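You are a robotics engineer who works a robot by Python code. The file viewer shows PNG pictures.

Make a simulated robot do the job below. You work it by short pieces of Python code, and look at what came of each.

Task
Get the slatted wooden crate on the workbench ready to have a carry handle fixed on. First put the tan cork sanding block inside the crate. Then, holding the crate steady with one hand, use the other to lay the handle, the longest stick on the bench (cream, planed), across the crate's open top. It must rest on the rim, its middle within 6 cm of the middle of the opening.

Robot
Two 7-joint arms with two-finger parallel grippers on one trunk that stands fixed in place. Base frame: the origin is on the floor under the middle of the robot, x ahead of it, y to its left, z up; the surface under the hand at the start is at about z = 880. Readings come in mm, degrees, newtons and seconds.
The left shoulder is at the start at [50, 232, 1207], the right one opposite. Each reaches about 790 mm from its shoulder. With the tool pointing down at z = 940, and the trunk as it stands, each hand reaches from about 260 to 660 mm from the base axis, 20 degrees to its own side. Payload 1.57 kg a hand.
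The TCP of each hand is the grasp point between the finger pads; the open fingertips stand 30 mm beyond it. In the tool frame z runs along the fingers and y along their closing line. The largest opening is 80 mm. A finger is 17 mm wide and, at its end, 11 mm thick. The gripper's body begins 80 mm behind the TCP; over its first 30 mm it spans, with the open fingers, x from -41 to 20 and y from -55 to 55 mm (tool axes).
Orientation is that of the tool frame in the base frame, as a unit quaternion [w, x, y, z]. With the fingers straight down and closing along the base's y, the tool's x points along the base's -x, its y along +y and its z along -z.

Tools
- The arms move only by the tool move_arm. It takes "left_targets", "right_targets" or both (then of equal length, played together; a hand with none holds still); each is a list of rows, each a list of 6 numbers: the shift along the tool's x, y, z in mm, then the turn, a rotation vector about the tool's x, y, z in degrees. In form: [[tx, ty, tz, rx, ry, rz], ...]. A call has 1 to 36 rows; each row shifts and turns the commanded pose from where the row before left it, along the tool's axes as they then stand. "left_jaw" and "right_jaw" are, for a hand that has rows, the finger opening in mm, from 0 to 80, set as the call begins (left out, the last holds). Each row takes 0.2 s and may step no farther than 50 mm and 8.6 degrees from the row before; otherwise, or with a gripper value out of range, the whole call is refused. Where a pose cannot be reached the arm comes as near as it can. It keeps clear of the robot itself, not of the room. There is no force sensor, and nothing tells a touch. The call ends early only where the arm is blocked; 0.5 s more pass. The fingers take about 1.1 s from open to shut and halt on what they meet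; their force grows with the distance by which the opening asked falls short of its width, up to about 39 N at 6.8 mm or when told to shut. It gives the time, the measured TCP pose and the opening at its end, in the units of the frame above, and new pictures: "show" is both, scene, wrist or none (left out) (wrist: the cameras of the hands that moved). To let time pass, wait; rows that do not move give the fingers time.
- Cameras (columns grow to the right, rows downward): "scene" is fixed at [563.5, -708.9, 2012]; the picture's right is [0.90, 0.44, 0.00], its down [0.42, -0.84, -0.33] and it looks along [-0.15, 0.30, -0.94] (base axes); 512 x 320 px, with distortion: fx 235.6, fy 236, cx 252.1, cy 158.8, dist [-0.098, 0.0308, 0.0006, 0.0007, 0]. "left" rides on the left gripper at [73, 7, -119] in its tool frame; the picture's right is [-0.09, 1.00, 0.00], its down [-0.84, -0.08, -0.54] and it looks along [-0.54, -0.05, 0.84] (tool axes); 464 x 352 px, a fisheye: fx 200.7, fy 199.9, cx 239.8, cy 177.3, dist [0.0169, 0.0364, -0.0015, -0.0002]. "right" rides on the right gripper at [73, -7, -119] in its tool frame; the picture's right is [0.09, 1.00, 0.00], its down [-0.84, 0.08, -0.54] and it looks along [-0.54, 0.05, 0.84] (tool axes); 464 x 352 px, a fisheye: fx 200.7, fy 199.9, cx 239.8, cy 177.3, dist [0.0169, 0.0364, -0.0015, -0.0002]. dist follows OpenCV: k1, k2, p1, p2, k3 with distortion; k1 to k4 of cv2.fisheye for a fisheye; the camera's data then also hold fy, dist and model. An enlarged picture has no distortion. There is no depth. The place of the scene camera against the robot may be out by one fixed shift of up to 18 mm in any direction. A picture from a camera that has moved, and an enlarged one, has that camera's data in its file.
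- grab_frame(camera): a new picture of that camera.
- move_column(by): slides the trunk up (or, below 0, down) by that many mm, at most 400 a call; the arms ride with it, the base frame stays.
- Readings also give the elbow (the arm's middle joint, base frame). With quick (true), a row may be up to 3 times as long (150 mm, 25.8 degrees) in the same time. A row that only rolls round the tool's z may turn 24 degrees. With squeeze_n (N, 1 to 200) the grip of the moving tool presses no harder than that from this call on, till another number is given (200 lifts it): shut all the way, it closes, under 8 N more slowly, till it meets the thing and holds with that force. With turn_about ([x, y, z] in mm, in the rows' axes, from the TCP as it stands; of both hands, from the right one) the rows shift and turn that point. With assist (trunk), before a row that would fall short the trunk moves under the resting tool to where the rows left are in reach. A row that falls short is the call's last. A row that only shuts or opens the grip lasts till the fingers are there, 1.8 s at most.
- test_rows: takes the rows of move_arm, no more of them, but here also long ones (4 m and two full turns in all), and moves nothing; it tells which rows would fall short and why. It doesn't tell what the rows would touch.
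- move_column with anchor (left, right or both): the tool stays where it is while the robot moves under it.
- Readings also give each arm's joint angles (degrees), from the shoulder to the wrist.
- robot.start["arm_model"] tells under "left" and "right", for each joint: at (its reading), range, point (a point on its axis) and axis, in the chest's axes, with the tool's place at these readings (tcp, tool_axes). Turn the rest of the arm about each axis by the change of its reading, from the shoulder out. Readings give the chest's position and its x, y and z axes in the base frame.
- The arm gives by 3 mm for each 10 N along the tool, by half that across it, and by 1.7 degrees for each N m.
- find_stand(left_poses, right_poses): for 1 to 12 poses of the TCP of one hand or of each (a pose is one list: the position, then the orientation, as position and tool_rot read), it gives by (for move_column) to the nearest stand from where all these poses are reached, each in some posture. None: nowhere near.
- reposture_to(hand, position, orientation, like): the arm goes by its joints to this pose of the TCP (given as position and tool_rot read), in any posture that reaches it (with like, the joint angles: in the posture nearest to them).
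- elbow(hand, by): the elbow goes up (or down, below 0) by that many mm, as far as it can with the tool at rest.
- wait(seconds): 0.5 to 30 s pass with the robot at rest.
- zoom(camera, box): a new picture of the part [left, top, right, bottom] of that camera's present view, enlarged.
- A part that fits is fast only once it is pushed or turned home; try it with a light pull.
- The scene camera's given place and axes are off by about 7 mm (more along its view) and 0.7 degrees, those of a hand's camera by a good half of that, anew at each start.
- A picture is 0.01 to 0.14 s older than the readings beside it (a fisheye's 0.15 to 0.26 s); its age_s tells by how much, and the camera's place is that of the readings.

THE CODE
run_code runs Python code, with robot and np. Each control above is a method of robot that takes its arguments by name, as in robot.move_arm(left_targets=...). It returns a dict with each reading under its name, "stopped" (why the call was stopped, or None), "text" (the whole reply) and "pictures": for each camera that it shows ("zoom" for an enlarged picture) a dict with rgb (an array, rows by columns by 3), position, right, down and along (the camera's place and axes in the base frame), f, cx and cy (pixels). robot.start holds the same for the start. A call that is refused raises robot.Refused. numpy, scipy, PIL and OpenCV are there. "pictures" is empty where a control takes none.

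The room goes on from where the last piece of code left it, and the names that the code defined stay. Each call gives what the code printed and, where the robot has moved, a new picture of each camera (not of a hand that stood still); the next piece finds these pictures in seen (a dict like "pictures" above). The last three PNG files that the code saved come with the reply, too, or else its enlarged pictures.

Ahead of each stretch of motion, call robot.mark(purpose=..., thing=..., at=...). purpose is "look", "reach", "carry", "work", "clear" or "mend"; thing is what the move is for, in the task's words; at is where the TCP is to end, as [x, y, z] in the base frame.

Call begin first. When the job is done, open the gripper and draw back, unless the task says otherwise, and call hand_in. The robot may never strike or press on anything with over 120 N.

Request:
begin()

```text
The code runs in /workdir/runs/start0.
clock: 0.0
left_position: [348.4, -1.3, 1322.8]
left_tool_rot: [0.0, -0.001, 1.0, 0.0]
left_finger_gap: 80.1
left_joint angles: [130.3, 5.4, -78.5, 69.3, -54.4, 115.2, -103.5]
left_elbow: [270.7, 240.4, 1400.8]
right_position: [355.2, -391.2, 1309.3]
right_tool_rot: [0.0, 0.001, 1.0, 0.0]
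right_finger_gap: 80.3
right_joint angles: [-5.8, 135.5, 24.8, 81.7, 134.9, -107.5, 11.7]
right_elbow: [88.7, -431.9, 1420.0]
trunk travel left (down, up): [-375.0, 68.0]
chest position: [0.3, 0.5, 1205.2]
chest axes: [[1.0, 0.0004, 0.0], [-0.0004, 1.0, 0.0], [0.0, 0.0, 1.0]]
at 0 s; pictures: scene, right, left
```

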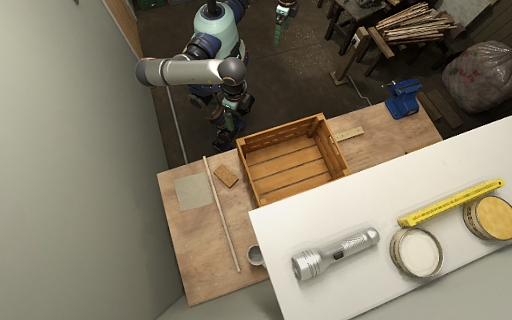

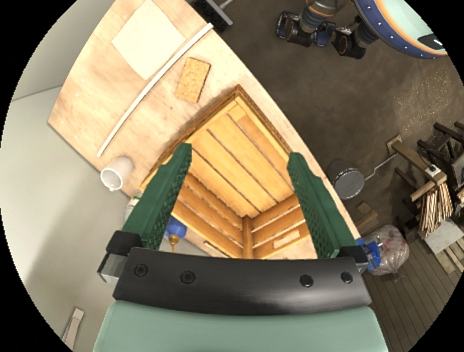

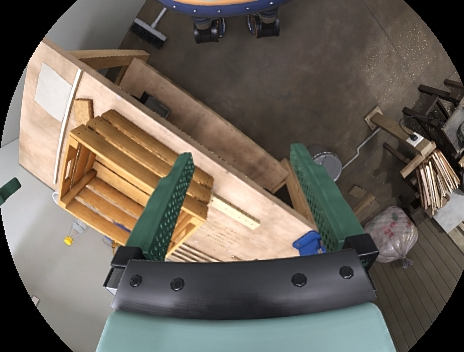

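```python
print(robot.start.keys())
for k,v in robot.start['pictures'].items():
    print(k,{a:b for a,b in v.items() if a!='rgb'})
print(robot.start['arm_model'])
from PIL import Image
z=robot.zoom(camera='scene',box=[150,100,390,310])
print({a:b for a,b in z['pictures']['zoom'].items() if a!='rgb'}, z['pictures']['zoom']['rgb'].shape)
print(z['text'])
```

```text
dict_keys(['stopped', 'text', 'clock', 'left_position', 'left_tool_rot', 'left_finger_gap', 'left_joint angles', 'left_elbow', 'right_position', 'right_tool_rot', 'right_finger_gap', 'right_joint angles', 'right_elbow', 'trunk travel left (down, up)', 'chest position', 'chest axes', 'pictures', 'arm_model'])
scene {'position': array([ 563.5, -708.9, 2012. ]), 'right': array([0.8959, 0.4443, 0.    ]), 'down': array([ 0.4187, -0.8443, -0.3344]), 'along': array([-0.1486,  0.2996, -0.9424]), 'f': 235.6, 'cx': 252.1, 'cy': 158.8, 'fy': 236.0, 'dist': array([-0.098 ,  0.0308,  0.0006,  0.0007,  0.    ]), 'model': 'radial', 'age_s': 0.043}
right {'position': array([ 279.1, -398.4, 1426.7]), 'right': array([-9.270e-02,  9.957e-01, -3.000e-04]), 'down': array([0.8375, 0.0782, 0.5408]), 'along': array([ 0.5384,  0.0499, -0.8411]), 'f': 200.7, 'cx': 239.8, 'cy': 177.3, 'fy': 199.9, 'dist': array([ 0.0169,  0.0364, -0.0015, -0.0002]), 'model': 'fisheye', 'age_s': 0.179}
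left {'position': array([ 275.2,    5.7, 1440.9]), 'right': array([ 0.0898,  0.996 , -0.0028]), 'down': array([ 0.8374, -0.074 ,  0.5416]), 'along': array([ 0.5392, -0.051 , -0.8407]), 'f': 200.7, 'cx': 239.8, 'cy': 177.3, 'fy': 199.9, 'dist': array([ 0.0169,  0.0364, -0.0015, -0.0002]), 'model': 'fisheye', 'age_s': 0.241}
{'left': {'at': [130.3, 5.42, -78.45, 69.3, -54.35, 115.16, -103.53], 'range': [[-66.0, 170.0], [-23.0, 147.0], [-147.0, 147.0], [2.0, 144.0], [-164.0, 164.0], [-115.0, 115.0], [-172.0, 172.0]], 'point': [[50.0, 167.7, 0.0], [50.0, 232.1, 0.0], [117.1, 240.4, 56.9], [272.4, 240.4, 193.9], [306.5, 168.9, 243.3], [347.8, -1.5, 326.0], [347.8, -1.6, 271.0]], 'axis': [[0.0, -1.0, 0.0], [-0.6468, 0.0, 0.7626], [-0.7592, -0.0944, -0.644], [0.6482, -0.1993, -0.735], [-0.2132, 0.8791, -0.4264], [0.9718, 0.2357, 0.0002], [-0.0005, 0.0013, 1.0]], 'slides': [False, False, False, False, False, False, False], 'tcp': [347.9, -1.8, 116.0], 'tool_axes': [[-1.0, -0.0019, -0.0005], [-0.0019, 1.0, -0.0013], [0.0005, -0.0013, -1.0]]}, 'right': {'at': [-5.79, 135.47, 24.76, 81.69, 134.87, -107.5, 11.75], 'range': [[-66.0, 170.0], [-23.0, 147.0], [-147.0, 147.0], [2.0, 144.0], [-164.0, 164.0], [-115.0, 115.0], [-172.0, 172.0]], 'point': [[50.0, -167.7, 0.0], [50.0, -232.1, 0.0], [56.4, -294.0, 62.7], [89.8, -432.6, 212.9], [173.7, -429.7, 253.8], [354.7, -392.1, 312.1], [354.7, -392.1, 257.1]], 'axis': [[0.0, -1.0, 0.0], [-0.9949, 0.0, 0.1009], [0.0719, -0.7013, 0.7093], [-0.3525, 0.6473, 0.6758], [0.9337, 0.1941, 0.301], [0.2035, -0.9791, 0.0001], [0.0004, 0.0, -1.0]], 'slides': [False, False, False, False, False, False, False], 'tcp': [354.7, -392.1, 102.1], 'tool_axes': [[-1.0, 0.0001, -0.0004], [0.0001, 1.0, 0.0], [0.0004, 0.0, -1.0]]}}
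{'position': array([ 563.5, -708.9, 2012. ]), 'right': array([0.8959, 0.4443, 0.    ]), 'down': array([ 0.4187, -0.8443, -0.3344]), 'along': array([-0.1486,  0.2996, -0.9424]), 'f': 340.6, 'cx': 227.9, 'cy': 88.1, 'age_s': 0.043} (320, 512, 3)
1.45 times; it has an f, cx and cy of its own
at 0 s; pictures: 002_zoom.png
```

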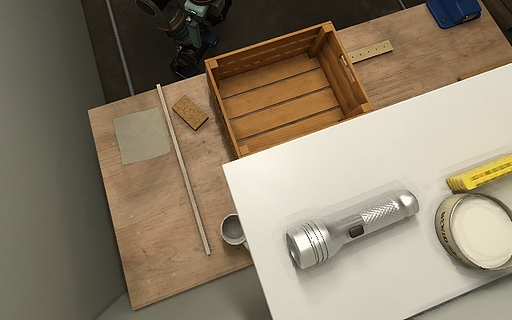

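```python
Z={}
def zm(name,cam,box,scale=2):
    z=robot.zoom(camera=cam,box=box); p=z['pictures']['zoom']; Z[name]=p
    im=Image.fromarray(p['rgb']); im=im.resize((im.width*scale,im.height*scale),Image.LANCZOS); im.save(name+'.png')
    print(name,p['f'],p['cx'],p['cy'],p['rgb'].shape, p['along'])
zm('s1','scene',[225,105,365,215])
zm('s2','scene',[165,145,275,285])
zm('s3','scene',[185,145,265,205])
```

```text
s1 668.7 130.2 156.6 (320, 512, 3) [-0.1486  0.2996 -0.9424]
s2 520.5 330.1 30.8 (320, 512, 3) [-0.1486  0.2996 -0.9424]
s3 1245.6 401.2 73.3 (320, 512, 3) [-0.1486  0.2996 -0.9424]
at 0 s; pictures: s1.png, s2.png, s3.png
```

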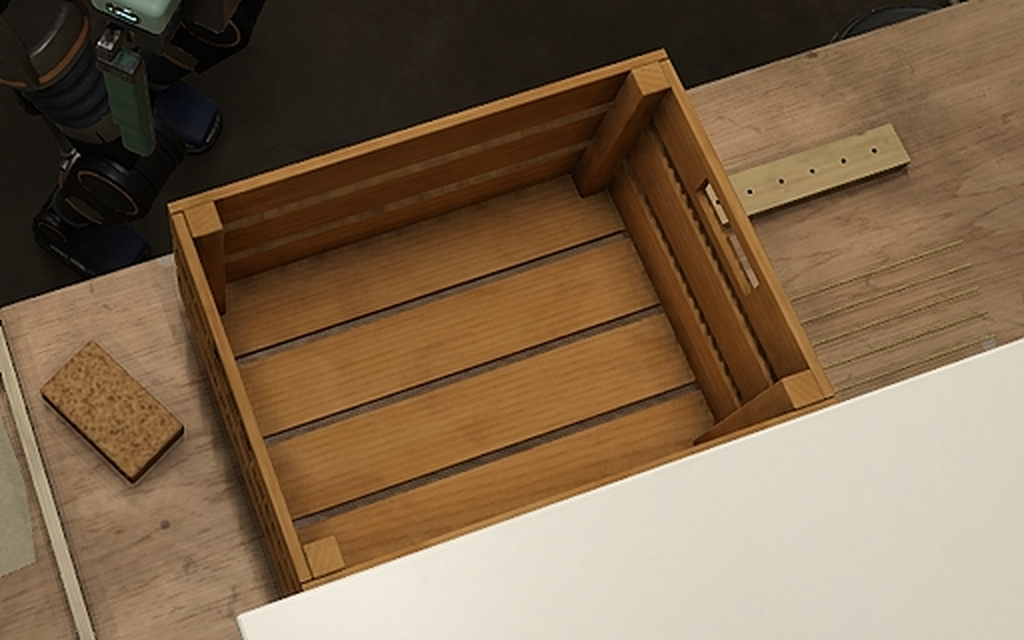

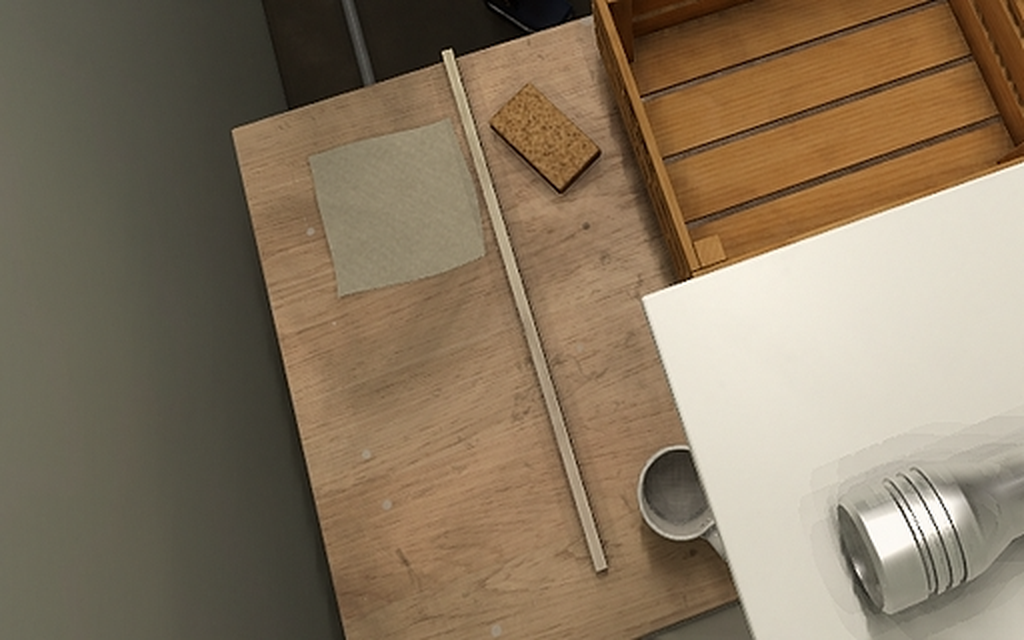

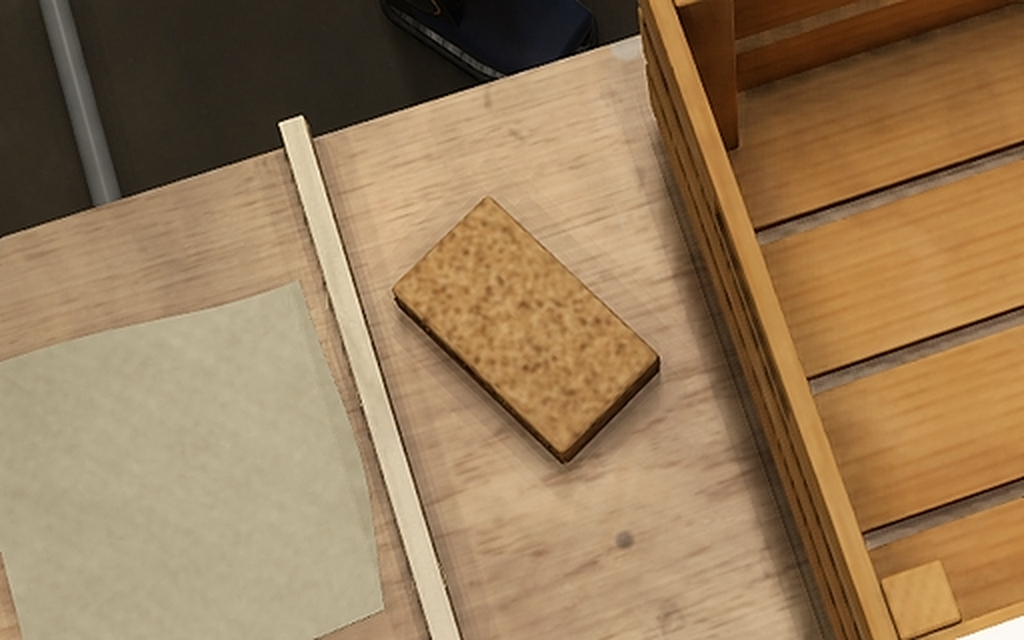

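```python
zm('r1','right',[80,10,260,190])
zm('r2','right',[130,80,330,270])
zm('l1','left',[30,60,270,270])
```

```text
r1 321.6 419.9 438.5 (464, 464, 3) [ 0.5384  0.0499 -0.8411]
r2 395.7 258.5 238.1 (464, 464, 3) [ 0.5384  0.0499 -0.8411]
l1 237.6 423.6 262.0 (464, 464, 3) [ 0.5392 -0.051  -0.8407]
at 0 s; pictures: r1.png, r2.png, l1.png
```

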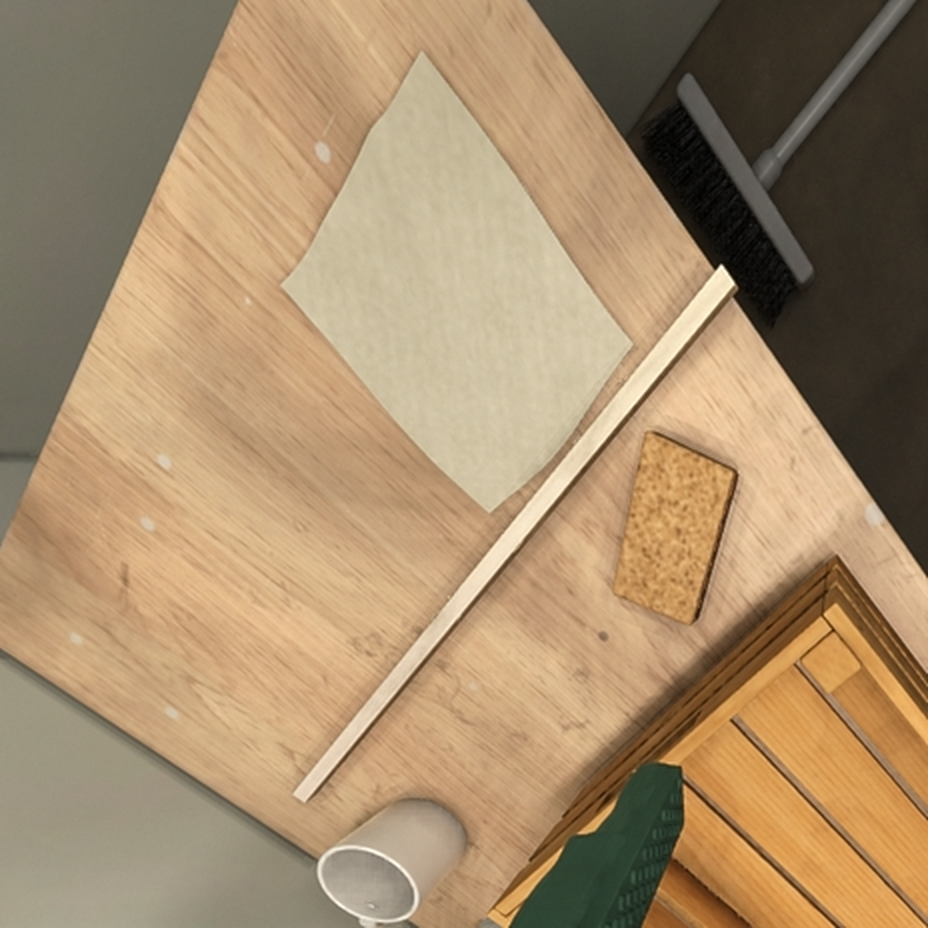

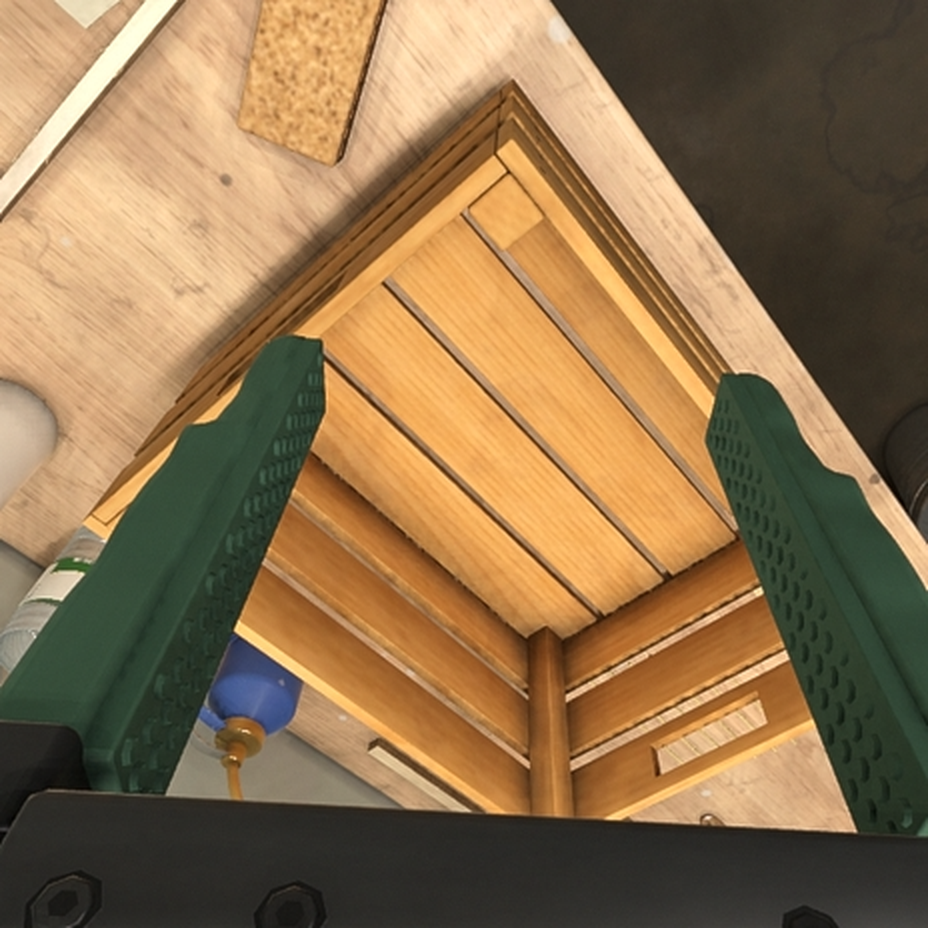

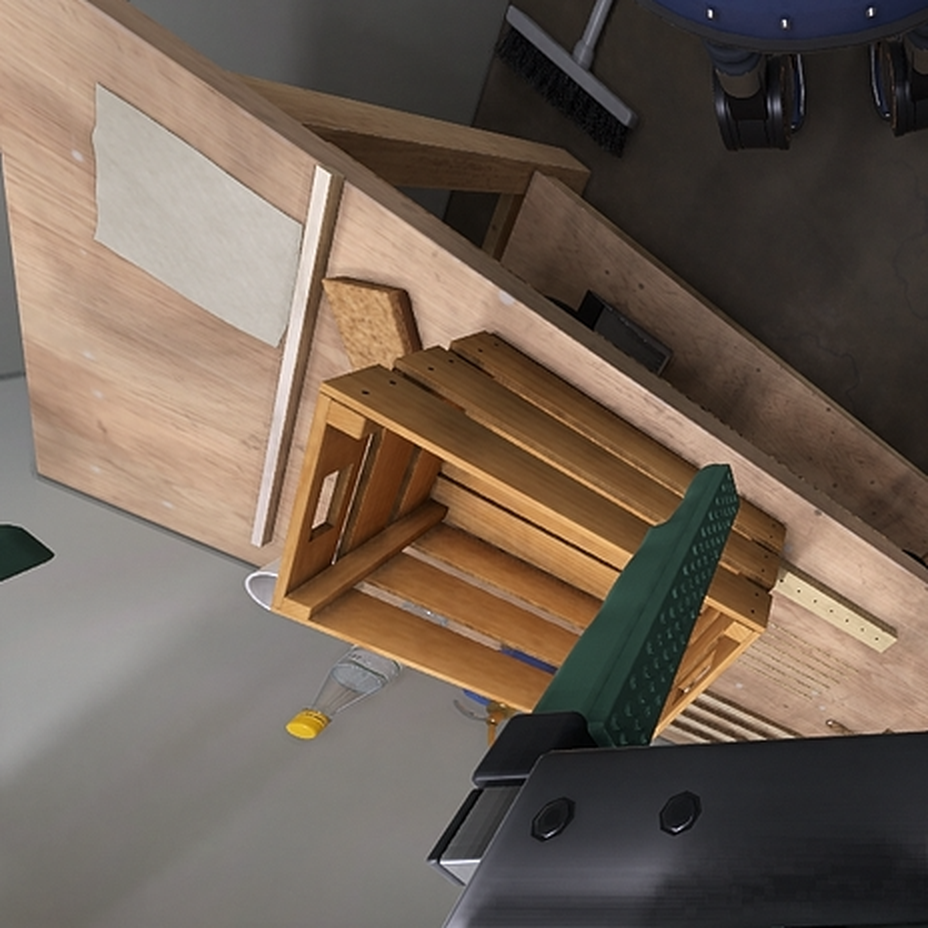

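```python
def ray(p,u,v,scale=2):
    u=(u+0.5)/scale-0.5; v=(v+0.5)/scale-0.5
    d=p['along']+p['right']*(u-p['cx'])/p['f']+p['down']*(v-p['cy'])/p['f']
    return np.array(p['position'],float), d/np.linalg.norm(d)
def onz(name,u,v,z):
    o,d=ray(Z[name],u,v); return o+d*(z-o[2])/d[2]
def tri(*obs):
    A=np.zeros((3,3));b=np.zeros(3);R=[]
    for n,u,v in obs:
        o,d=ray(Z[n],u,v);M=np.eye(3)-np.outer(d,d);A+=M;b+=M@o;R.append((o,M))
    x=np.linalg.solve(A,b)
    return x,[round(float(np.linalg.norm(M@(x-o))),1) for o,M in R]
np.set_printoptions(precision=1,suppress=True)
print('crate near-right top',tri(('s1',168,204),('r2',497,152),('l1',321,385)))
print('crate near-right top',tri(('r2',497,152),('l1',321,385)))
print('crate near-left top',tri(('s1',663,48),('l1',769,618)))
print('crate far-right top',tri(('s1',303,590),('r2',85,521),('l1',273,607)))
print('crate far-right top',tri(('r2',85,521),('l1',273,607)))
print('crate near-right bottom',tri(('r2',513,80),('l1',490,332)))
print('stick near top',tri(('s3',291,120),('r1',727,274),('l1',323,169)))
print('stick near top',tri(('r1',727,274),('l1',323,169)))
print('stick far top',tri(('s2',601,570),('r1',300,797),('l1',257,544)))
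print('stick far top',tri(('r1',300,797),('l1',257,544)))
print('cloth corner',tri(('s2',309,157),('r1',421,52),('l1',98,84)),tri(('r1',421,52),('l1',98,84)))
print('cloth corner',tri(('s2',339,296),('r1',282,286),('l1',96,240)),tri(('r1',282,286),('l1',96,240)))
print('spot',tri(('s2',310,231),('r1',322,152),('l1',77,155)),tri(('r1',322,152),('l1',77,155)))
print('spot',tri(('s3',627,50),('r1',874,516),('l1',505,296)),tri(('r1',874,516),('l1',505,296)))
print('block',tri(('s3',393,290),('r1',648,433),('l1',323,281)),tri(('r1',648,433),('l1',323,281)))
print('block',tri(('s3',488,197),('r1',735,473),('l1',393,292)),tri(('r1',735,473),('l1',393,292)))
print('block',tri(('s3',659,358),('r1',691,622)))
print('block',tri(('s3',563,456),('r1',613,593)))
zm('l2','left',[150,170,330,290])
zm('r3','right',[130,190,290,280])
zm('s4','scene',[300,60,460,190])
```

```text
crate near-right top (array([ 334. , -385.7, 1109.5]), [14.6, 15.6, 11.9])
crate near-right top (array([ 343.8, -401. , 1083.1]), [1.0, 1.0])
crate near-left top (array([ 596.9,  -95.4, 1107.4]), [7.9, 7.9])
crate far-right top (array([ 536.2, -586.7, 1099.6]), [4.6, 8.6, 8.1])
crate far-right top (array([ 552.9, -608.4, 1080.1]), [1.5, 1.5])
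crate near-right bottom (array([ 340.4, -395.9,  889.4]), [3.8, 3.8])
stick near top (array([ 188. , -462.3,  923.2]), [15.4, 11.4, 12.3])
stick near top (array([ 190.5, -476.8,  894. ]), [2.6, 2.6])
stick far top (array([ 572.1, -846.9,  907.8]), [4.3, 5.3, 7.9])
stick far top (array([ 587.8, -875.3,  883.9]), [2.7, 2.7])
cloth corner (array([ 112. , -628.9,  905.8]), [16.9, 8.7, 13.1]) (array([ 113. , -647.1,  879.8]), [3.3, 3.3])
cloth corner (array([ 217. , -738.6,  904.6]), [13.5, 5.8, 12.2]) (array([ 221. , -760.2,  879.7]), [3.8, 3.8])
spot (array([ 154.6, -695.5,  903.5]), [15.4, 7.6, 12.3]) (array([ 156.7, -716. ,  877.7]), [3.0, 3.0])
spot (array([ 303.8, -359.1,  908.6]), [12.7, 13.5, 10.1]) (array([ 310.6, -370.5,  877.3]), [1.4, 1.4])
block (array([ 271.2, -512.2,  933.5]), [12.5, 8.9, 12.2]) (array([ 277.1, -527.5,  906.8]), [3.4, 3.4])
block (array([ 287.1, -455.5,  928.9]), [13.2, 11.6, 12.4]) (array([ 293.9, -471. ,  897.6]), [2.8, 2.8])
block (array([ 382.2, -490.9,  957.2]), [2.9, 2.9])
block (array([ 366.8, -545.4,  954.7]), [0.0, 0.0])
l2 435.5 231.2 94.4 (464, 464, 3) [ 0.5 -0.1 -0.8]
r3 494.3 326.2 62.8 (464, 464, 3) [ 0.5  0.  -0.8]
s4 541.3 -55.9 243.9 (320, 512, 3) [-0.1  0.3 -0.9]
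at 0 s; pictures: l2.png, r3.png, s4.png
```

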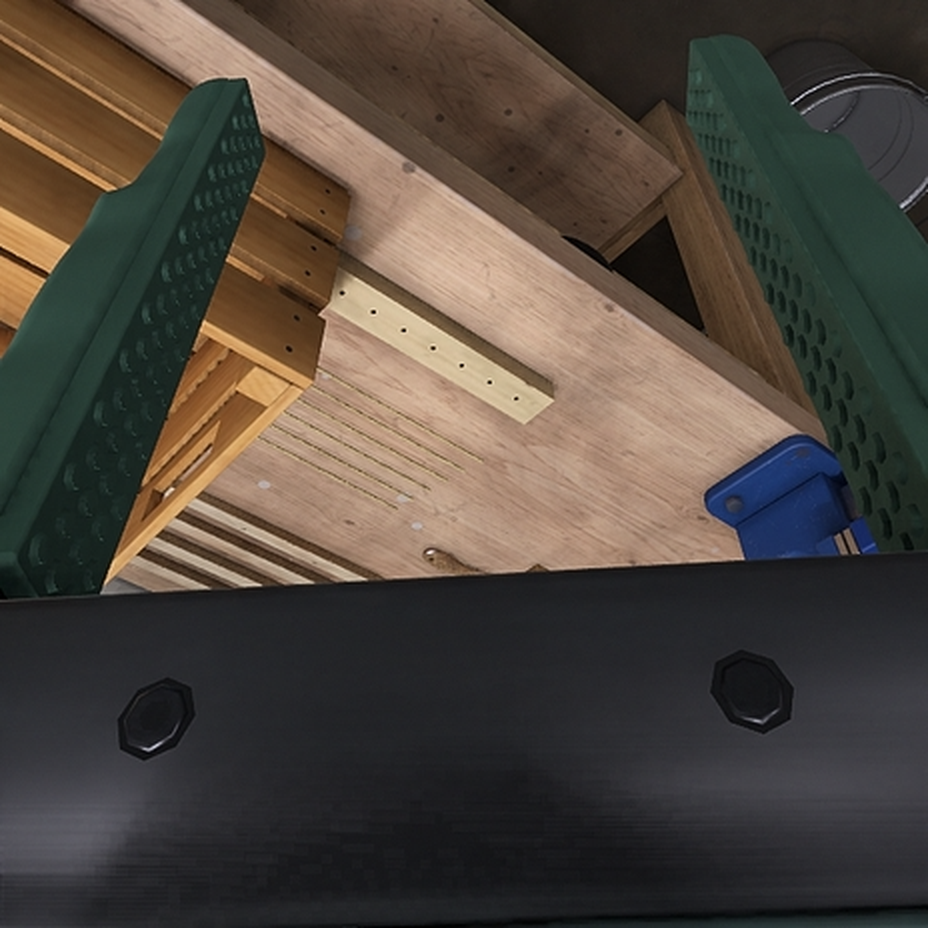

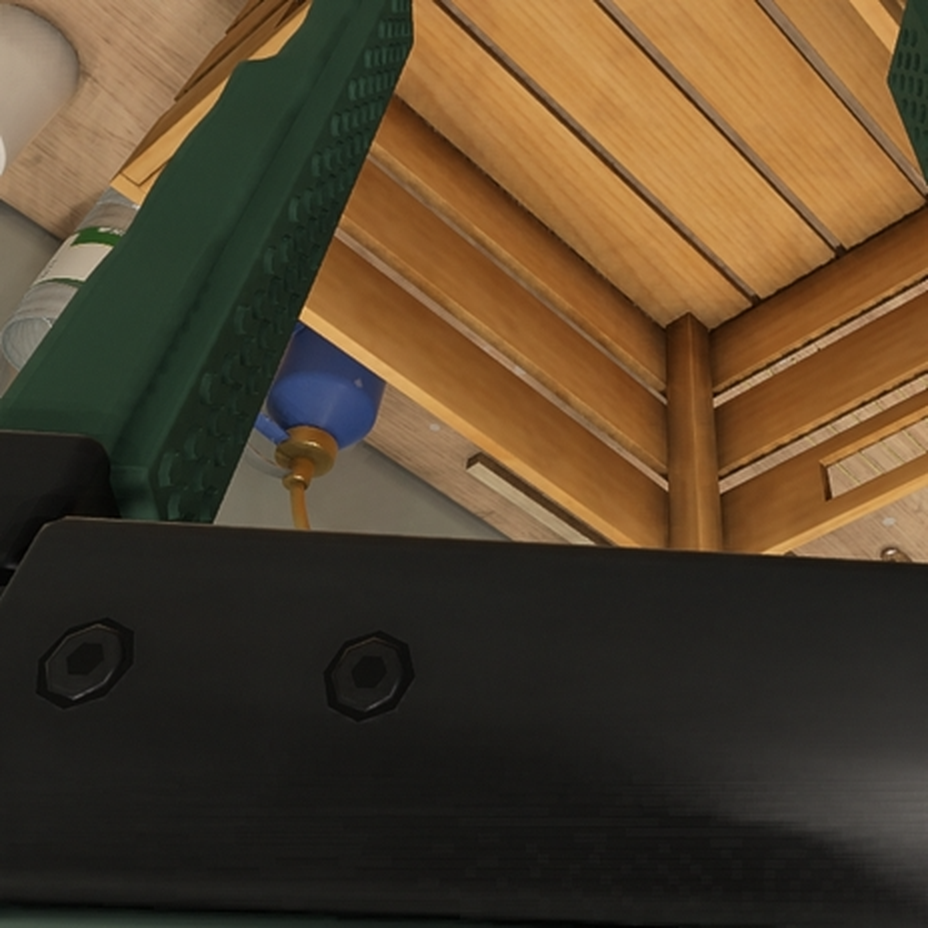

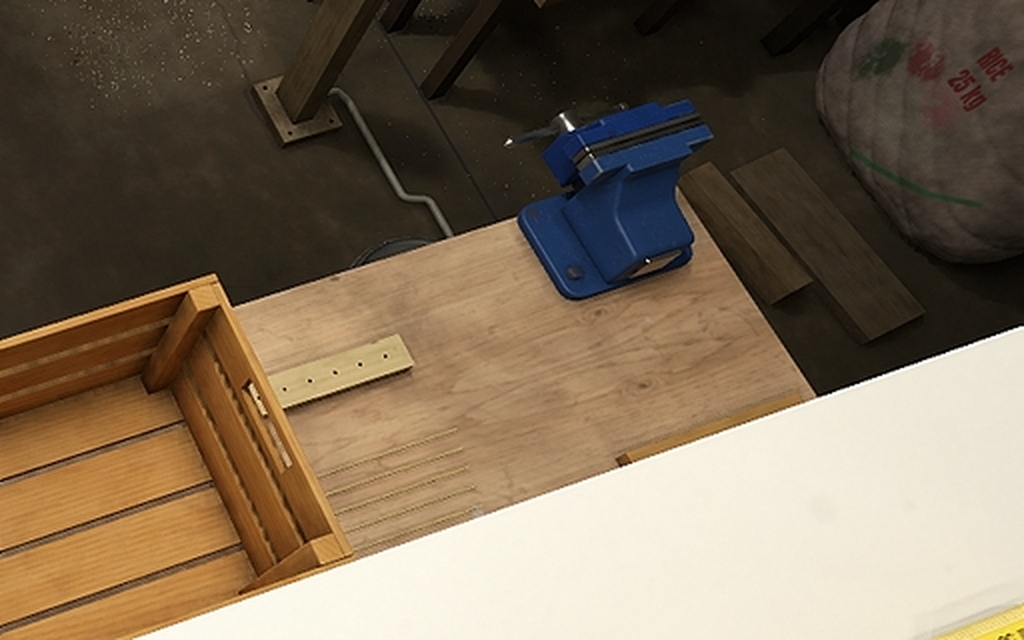

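```python
from scipy.optimize import least_squares
from scipy.spatial.transform import Rotation as Rot
import copy
pts=[ [('s1',168,204),('r2',497,152),('l1',321,385)],
 [('s1',303,590),('r2',85,521),('l1',273,607)],
 [('s3',291,120),('r1',727,274),('l1',323,169)],
 [('s2',601,570),('r1',300,797),('l1',257,544)],
 [('s2',309,157),('r1',421,52),('l1',98,84)],
 [('s2',339,296),('r1',282,286),('l1',96,240)],
 [('s2',310,231),('r1',322,152),('l1',77,155)],
 [('s3',627,50),('r1',874,516),('l1',505,296)],
 [('s3',393,290),('r1',648,433),('l1',323,281)],
 [('s3',488,197),('r1',735,473),('l1',403,291)],
 [('s3',659,358),('r1',691,622)],
 [('s3',563,456),('r1',613,593)],
 [('s3',625,540),('r1',603,636)],
 [('s2',366,455),('r1',164,461),('l1',90,354)],
 [('s2',386,505),('r1',147,524)],
 [('s2',496,631),('r1',171,713)],
 [('s1',663,48),('l2',313,387)],
 [('s1',874,151),('l2',516,398)],
 [('s1',843,161),('l2',489,382)],
 [('s4',574,272),('l2',734,505)],
 [('s1',580,195),('r2',548,628)][:1]*0,
]
pts=[p for p in pts if p]
planar={4,5,6,7,12,13,14,15}
Z0=copy.deepcopy(Z)
def corr(p,c):
    q=dict(p);R=Rot.from_rotvec(np.radians(c[3:6]))
    q['position']=p['position']+c[:3]
    for k in('right','down','along'): q[k]=R.apply(p[k])
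    return q
def proj(p,X,scale=2):
    d=np.asarray(X)-p['position'];w=d@p['along']
    return np.array([(d@p['right'])/w*p['f']+p['cx']+.5,(d@p['down'])/w*p['f']+p['cy']+.5])*scale-.5
X0=np.array([tri(*p)[0] for p in pts])
def res(x):
    C={'s':x[0:6],'r':x[6:12],'l':x[12:18]};zb=x[18];X=x[19:].reshape(-1,3);r=[]
    for i,p in enumerate(pts):
        for n,u,v in p:
            q=corr(Z0[n],C[n[0]]);e=proj(q,X[i])-[u,v]
            r+=list(e/(q['f']*2*0.0025))
        if i in planar:r.append((X[i,2]-zb)/0.5)
    r+=list(C['s']/[11,11,13,.5,.5,.5])+list(C['r']/[2.5,2.5,2.5,.3,.3,.3])+list(C['l']/[2.5,2.5,2.5,.3,.3,.3])+[(zb-880)/4]
    return np.array(r)
s=least_squares(res,np.r_[np.zeros(18),880,X0.ravel()])
np.set_printoptions(precision=2,suppress=True)
print(s.x[:19],s.cost)
C={'s':s.x[0:6],'r':s.x[6:12],'l':s.x[12:18]}
for n in Z: Z[n]=corr(Z0[n],C[n[0]])
np.set_printoptions(precision=1,suppress=True)
for p in pts: print(p[0],tri(*p))
for nm,uv in dict(NR=(168,204),NL=(663,48),FL=(837,400),FR=(303,590)).items(): print(nm,onz('s1',*uv,1083))
print('shelf corner ray',[onz('s2',642,297,z) for z in (1300,1400,1500,1600)])
```

```text
[  9.97 -15.23 -20.56  -0.42  -0.45  -0.32  -0.17   0.72   0.17  -0.1
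  -0.29   0.18  -0.35   0.07   0.56  -0.13   0.09  -0.09 880.08] 15.384415094890738
('s1', 168, 204) (array([ 342.6, -398.8, 1088.6]), [1.5, 2.0, 1.0])
('s1', 303, 590) (array([ 550.9, -605.8, 1084.5]), [0.3, 0.5, 0.4])
('s3', 291, 120) (array([ 191.2, -477.2,  895.7]), [0.4, 0.3, 0.1])
('s2', 601, 570) (array([ 585.5, -869.3,  891.7]), [0.2, 0.6, 0.6])
('s2', 309, 157) (array([ 113.6, -647.3,  881.8]), [0.4, 0.1, 0.4])
('s2', 339, 296) (array([ 221.8, -759.9,  882.3]), [0.2, 0.6, 0.7])
('s2', 310, 231) (array([ 157.6, -715.5,  880.5]), [0.3, 0.3, 0.1])
('s3', 627, 50) (array([ 311.3, -371.3,  878.4]), [0.8, 0.8, 1.2])
('s3', 393, 290) (array([ 277.4, -529.3,  906.7]), [0.9, 1.6, 1.2])
('s3', 488, 197) (array([ 293.4, -470. ,  891.6]), [2.5, 2.2, 2.4])
('s3', 659, 358) (array([ 397.1, -504.2,  896.6]), [1.1, 1.1])
('s3', 563, 456) (array([ 380.4, -562.7,  899.6]), [0.1, 0.1])
('s3', 625, 540) (array([ 418.9, -581.1,  876.6]), [0.4, 0.4])
('s2', 366, 455) (array([ 326.2, -882.3,  877. ]), [0.8, 0.8, 1.1])
('s2', 386, 505) (array([ 369.2, -912.4,  879.6]), [0.0, 0.0])
('s2', 496, 631) (array([ 519.7, -961.7,  880.1]), [0.4, 0.4])
('s1', 663, 48) (array([ 623.4, -113.6, 1088.9]), [1.2, 1.2])
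('s1', 874, 151) (array([841. ,  -2.3, 899.7]), [0.1, 0.1])
('s1', 843, 161) (array([818.9, -24.4, 900.3]), [0.0, 0.0])
('s4', 574, 272) (array([1003.9,  197.9,  898.9]), [0.2, 0.2])
NR [ 340.2 -395.5 1083. ]
NL [ 622.9 -110.7 1083. ]
FL [ 831.8 -321.3 1083. ]
FR [ 550.9 -605.8 1083. ]
shelf corner ray [array([ 531.7, -660.4, 1300. ]), array([ 537.7, -669.6, 1400. ]), array([ 543.7, -678.8, 1500. ]), array([ 549.8, -688. , 1600. ])]
at 0 s; pictures: none, as the robot has not moved
```

```python
def zm2(name,cam,box):
    zm(name,cam,box); Z0[name]=dict(Z[name]); Z[name]=corr(Z[name],C[name[0]])
zm2('s5','scene',[195,55,285,155])
zm2('s6','scene',[250,0,330,50])
zm2('l3','left',[40,180,130,270])
```

```text
s5 735.8 295.0 331.8 (320, 512, 3) [-0.1  0.3 -0.9]
s6 1350.2 28.0 955.8 (320, 512, 3) [-0.1  0.3 -0.9]
l3 497.5 763.8 50.3 (464, 464, 3) [ 0.5 -0.1 -0.8]
at 0 s; pictures: s5.png, s6.png, l3.png
```

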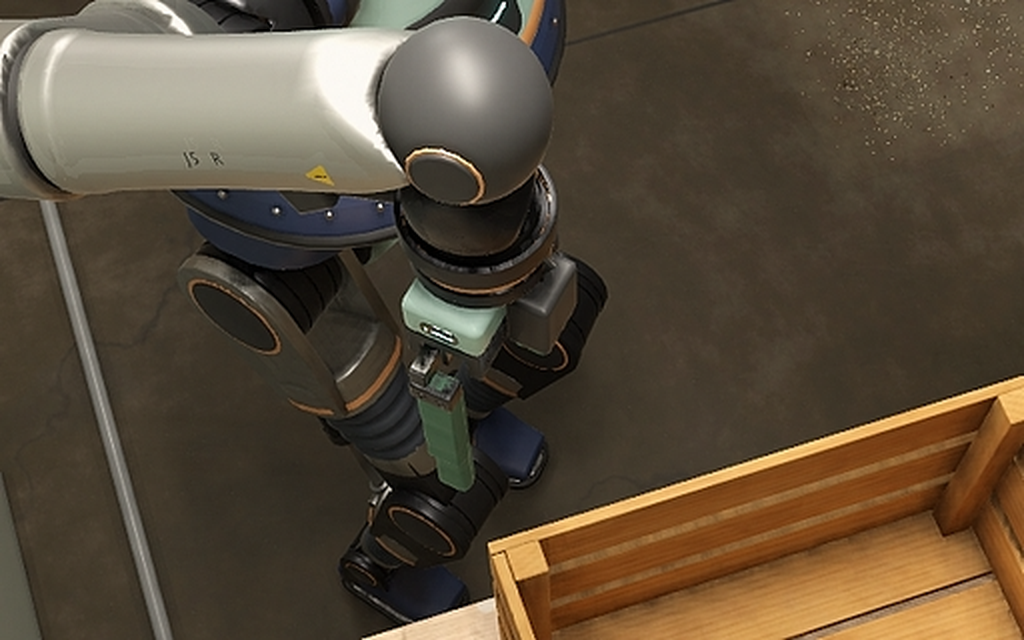

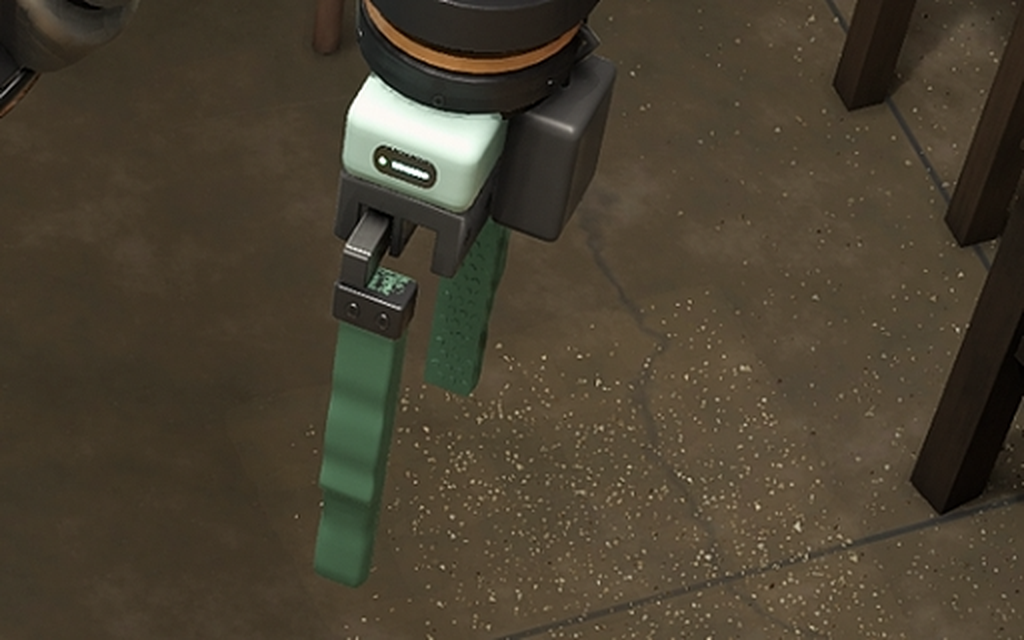

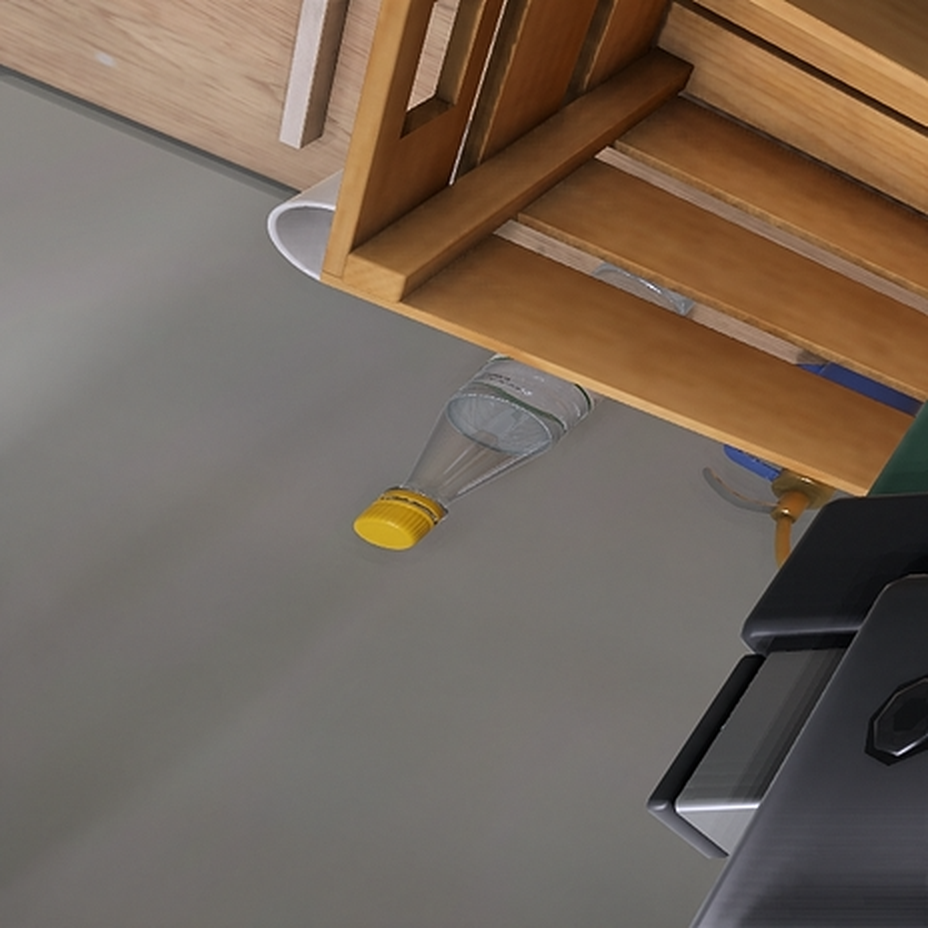

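```python
NR=np.array([342.6,-398.8]);NL=np.array([623.4,-113.6]);FR=np.array([550.9,-605.8])
U=np.r_[(NL-NR)/np.linalg.norm(NL-NR),0];V=np.array([U[1],-U[0],0]);ZZ=np.array([0,0,1.])
def ab(X):X=np.asarray(X,float);return np.array([X@U,X@V,X[2]])
def xyz(a,b,z):return a*U+b*V+z*ZZ
print(np.degrees(np.arctan2(U[1],U[0])))
for nm,uv in dict(NR=(168,204),NL=(663,48),FL=(837,400),FR=(303,590),pNL1=(633,70),pNL2=(660,62),pNL3=(671,88),pNL4=(645,97)).items(): print(nm,ab(onz('s1',*uv,1086)))
print('oil',ab(tri(('r3',300,447),('l3',800,490))[0]),tri(('r3',300,447),('l3',800,490))[1])
print('bottle',ab(tri(('r3',45,335),('l3',500,425))[0]),tri(('r3',45,335),('l3',500,425))[1])
print('cap',[ab(onz('l3',385,530,z)) for z in (1080,1100,1120,1140)])
print('mug rim',ab(tri(('r1',368,884),('s2',680,493))[0]))
for z in (900,905,910):
    B=[onz('s3',*uv,z) for uv in [(393,290),(488,197),(659,358),(563,456)]]
    B2=[onz('r1',*uv,z) for uv in [(648,433),(733,472),(691,622),(613,593)]]
    print(z,np.array(B).T,np.array(B2).T)
print('other stick end',ab(onz('r3',475,460,895)))
print([ab(onz('l2',*uv,895)) for uv in [(200,497),(380,578),(130,560)]])
def toolR(yaw,tilt):
    # yaw: heading (deg) of the forward direction; tilt: fingers lean forward from straight down
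    R0=Rot.from_matrix(np.diag([-1.,1,-1]))
    return Rot.from_euler('z',yaw,degrees=True)*Rot.from_euler('y',-tilt,degrees=True)*R0
def quat(R):q=R.as_quat();return [float(q[3]),float(q[0]),float(q[1]),float(q[2])]
def fromq(q):return Rot.from_quat([q[1],q[2],q[3],q[0]])
print(toolR(-45,50).as_matrix())
```

```text
45.44539991456875
NR [ -43.3  521.2 1086. ]
NL [ 356.6  522.8 1086. ]
FL [ 353.   818.5 1086. ]
FR [ -45.4  817.9 1086. ]
pNL1 [ 326.8  532.6 1086. ]
pNL2 [ 349.2  533.2 1086. ]
pNL3 [ 347.7  556.3 1086. ]
pNL4 [ 325.7  556.8 1086. ]
oil [ 182.5 1021.5  981.4] [3.3, 3.3]
bottle [   7.4 1030.8 1006.1] [5.0, 5.0]
cap [array([   5.6, 1048.7, 1080. ]), array([  16.2, 1001.3, 1100. ]), array([  26.7,  953.9, 1120. ]), array([  37.3,  906.5, 1140. ])]
mug rim [-114.4  983.2  970.2]
900 [[ 275.5  293.1  398.4  380.5]
 [-529.  -471.  -504.1 -562.7]
 [ 900.   900.   900.   900. ]] [[ 276.5  293.4  395.5  380.2]
 [-529.6 -472.4 -504.3 -562.7]
 [ 900.   900.   900.   900. ]]
905 [[ 276.9  294.4  399.2  381.4]
 [-529.9 -472.2 -505.1 -563.4]
 [ 905.   905.   905.   905. ]] [[ 276.6  293.2  394.4  379.2]
 [-528.3 -471.6 -503.3 -561.1]
 [ 905.   905.   905.   905. ]]
910 [[ 278.3  295.7  400.   382.3]
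 [-530.8 -473.3 -506.1 -564.2]
 [ 910.   910.   910.   910. ]] [[ 276.6  293.1  393.3  378.3]
 [-527.1 -470.9 -502.3 -559.5]
 [ 910.   910.   910.   910. ]]
other stick end [ 333.8 1023.3  895. ]
[array([445. , 900.3, 895. ]), array([656.4, 894.1, 895. ]), array([ 440., 1034.,  895.])]
[[-0.5  0.7  0.5]
 [ 0.5  0.7 -0.5]
 [-0.8  0.  -0.6]]
at 0 s; pictures: none, as the robot has not moved
```

```python
from scipy.spatial.transform import Slerp
from scipy.interpolate import PchipInterpolator
for a_,b_ in [((603,615),(697,383)),((668,578),(661,305)),((738,535),(626,231))]:
    X,e=tri(('r2',*a_),('s1',*b_));print('floor',ab(X),e)
last=robot.start
cmd={h:(np.array(last[h+'_position'],float),fromq(last[h+'_tool_rot'])) for h in('left','right')}
def path(start,wps,rad=45):
    """dense path through waypoints [(p,R)], corners rounded; returns function of s in 0..1 and length"""
    P=[start[0]]+[np.asarray(w[0],float) for w in wps];Rs=[start[1]]+[w[1] for w in wps]
    L=[max(np.linalg.norm(P[i+1]-P[i]),np.degrees((Rs[i].inv()*Rs[i+1]).magnitude())*5.8,1e-3) for i in range(len(P)-1)]
    S=np.r_[0,np.cumsum(L)];P=np.array(P);sl=Slerp(S,Rot.concatenate(Rs))
    lin=lambda s:np.array([np.interp(s,S,P[:,k]) for k in range(3)])
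    def f(t):
        s=min(max(t,0),1)*S[-1];p=lin(s)
        for i in range(1,len(S)-1):
            r=min(rad,L[i-1]/2,L[i]/2)
            if abs(s-S[i])<r:
                w=(s-S[i]+r)/(2*r);p=(1-w)**2*lin(S[i]-r)+2*w*(1-w)*P[i]+w*w*lin(S[i]+r)
        return p,sl(s)
    return f,S[-1]
def profile(n,r0=2.0,r1=3.0):
    k=np.arange(n)+.5;v=np.minimum(1,np.minimum((k+.3)/r0,(n-k+.1)/r1));return np.cumsum(v)/v.sum()
def plan(vmax=42,rad=45,r0=2.0,r1=3.0,**hands):
    F={h:path(cmd[h],w,rad) for h,w in hands.items()};Lm=max(l for _,l in F.values())
    n=1
    while np.diff(np.r_[0,profile(n,r0,r1)]).max()*Lm>vmax:n+=1
    out={};end={}
    for h,(f,_) in F.items():
        p,R=cmd[h];rows=[]
        for t in profile(n,r0,r1):
            q,Q=f(t);rows.append([float(x) for x in np.r_[R.inv().apply(q-p),np.degrees((R.inv()*Q).as_rotvec())]]);p,R=q,Q
        out[h+'_targets']=rows;end[h]=(p,R)
    return out,end
def report(r):
    for h in('left','right'):
        p=np.array(r[h+'_position']);R=fromq(r[h+'_tool_rot'])
        print(h,p,'ab',ab(p),'err',p-cmd[h][0],round(np.degrees((cmd[h][1].inv()*R).magnitude()),2),'gap',r[h+'_finger_gap'],'elbow',r[h+'_elbow'],'j',r[h+'_joint angles'])
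    print('stopped',r['stopped'],'clock',r['clock'],'chest',r['chest position'])
def go(pl,**kw):
    global last
    out,end=pl;last=robot.move_arm(**out,**kw);cmd.update(end);report(last);return last
YAW=np.degrees(np.arctan2(V[1],V[0]))
Rb=toolR(-17.6,0);PB=np.array([336,-517,914.])
Rs_=toolR(YAW,15);RL=toolR(YAW,52)
pl=plan(right=[(PB+[0,0,250],Rb),(PB,Rb)]);print(len(pl[0]['right_targets']),robot.test_rows(**pl[0])['text'])
tipL=xyz(352,600,1071);PL=tipL-30*RL.apply([0,0,1])
pl=plan(left=[(PL-60*RL.apply([0,0,1])+[0,0,50],RL),(PL,RL)]);print(len(pl[0]['left_targets']),robot.test_rows(**pl[0])['text'])
print(robot.find_stand(left_poses=[list(PL)+quat(RL)],right_poses=[list(PB)+quat(Rb),list(xyz(100,660,925))+quat(Rb),list(xyz(-200,742,915))+quat(Rs_),list(xyz(156,662,1160))+quat(Rs_)])['text'])
```

```text
floor [350.4 742.9 882.8] [0.3, 0.3]
floor [348.2 669.5 888.3] [1.1, 1.1]
floor [347.3 596.3 888.9] [2.1, 2.1]
13 every row is in reach
14 every row is in reach
by: None
at 0 s; pictures: scene
```

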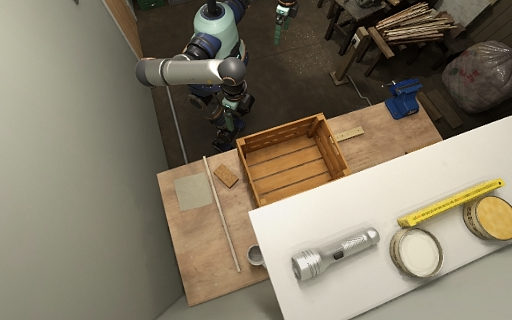

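```python
def pose(p,R):return [float(x) for x in p]+quat(R)
print('L',robot.find_stand(left_poses=[pose(PL,RL)])['text'])
for nm,p,R in [('block',PB,Rb),('in',xyz(100,660,925),Rb),('above',xyz(100,660,1150),Rb),('stick',xyz(-200,742,915),Rs_),('lay',xyz(156,662,1160),Rs_)]:
    print(nm,robot.find_stand(right_poses=[pose(p,R)])['text'].split('\n')[0])
def longrows(h,wps):
    p,R=cmd[h];rows=[]
    for q,Q in wps:
        rows.append([float(x) for x in np.r_[R.inv().apply(q-p),np.degrees((R.inv()*Q).as_rotvec())]]);p,R=np.asarray(q),Q
    return rows
Rin=toolR(0,0)
W=[(PB+[0,0,250],Rb),(PB,Rb),(PB+[0,0,240],Rb),(xyz(100,660,1150),Rin),(xyz(100,660,925),Rin),(xyz(100,660,1140),Rin),(xyz(-200,742,1140),Rs_),(xyz(-200,742,915),Rs_),(xyz(-200,742,1160),Rs_),(xyz(156,662,1160),Rs_),(xyz(156,662,1121),Rs_)]
print(robot.test_rows(right_targets=longrows('right',W))['text'])
```

```text
L by: None
block by: 0.0
in by: 0.0
above by: 0.0
stick by: -100.0
lay by: 0.0
right hand would fall short: row 5 (row 5: joint 1, 2 at its end (1 is at the shoulder); short by 19.0 mm and 0.0 degrees; another posture of the arm reaches the last pose; with assist the robot looks for a place from which the rows are in reach)
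at 0 s; pictures: scene
```

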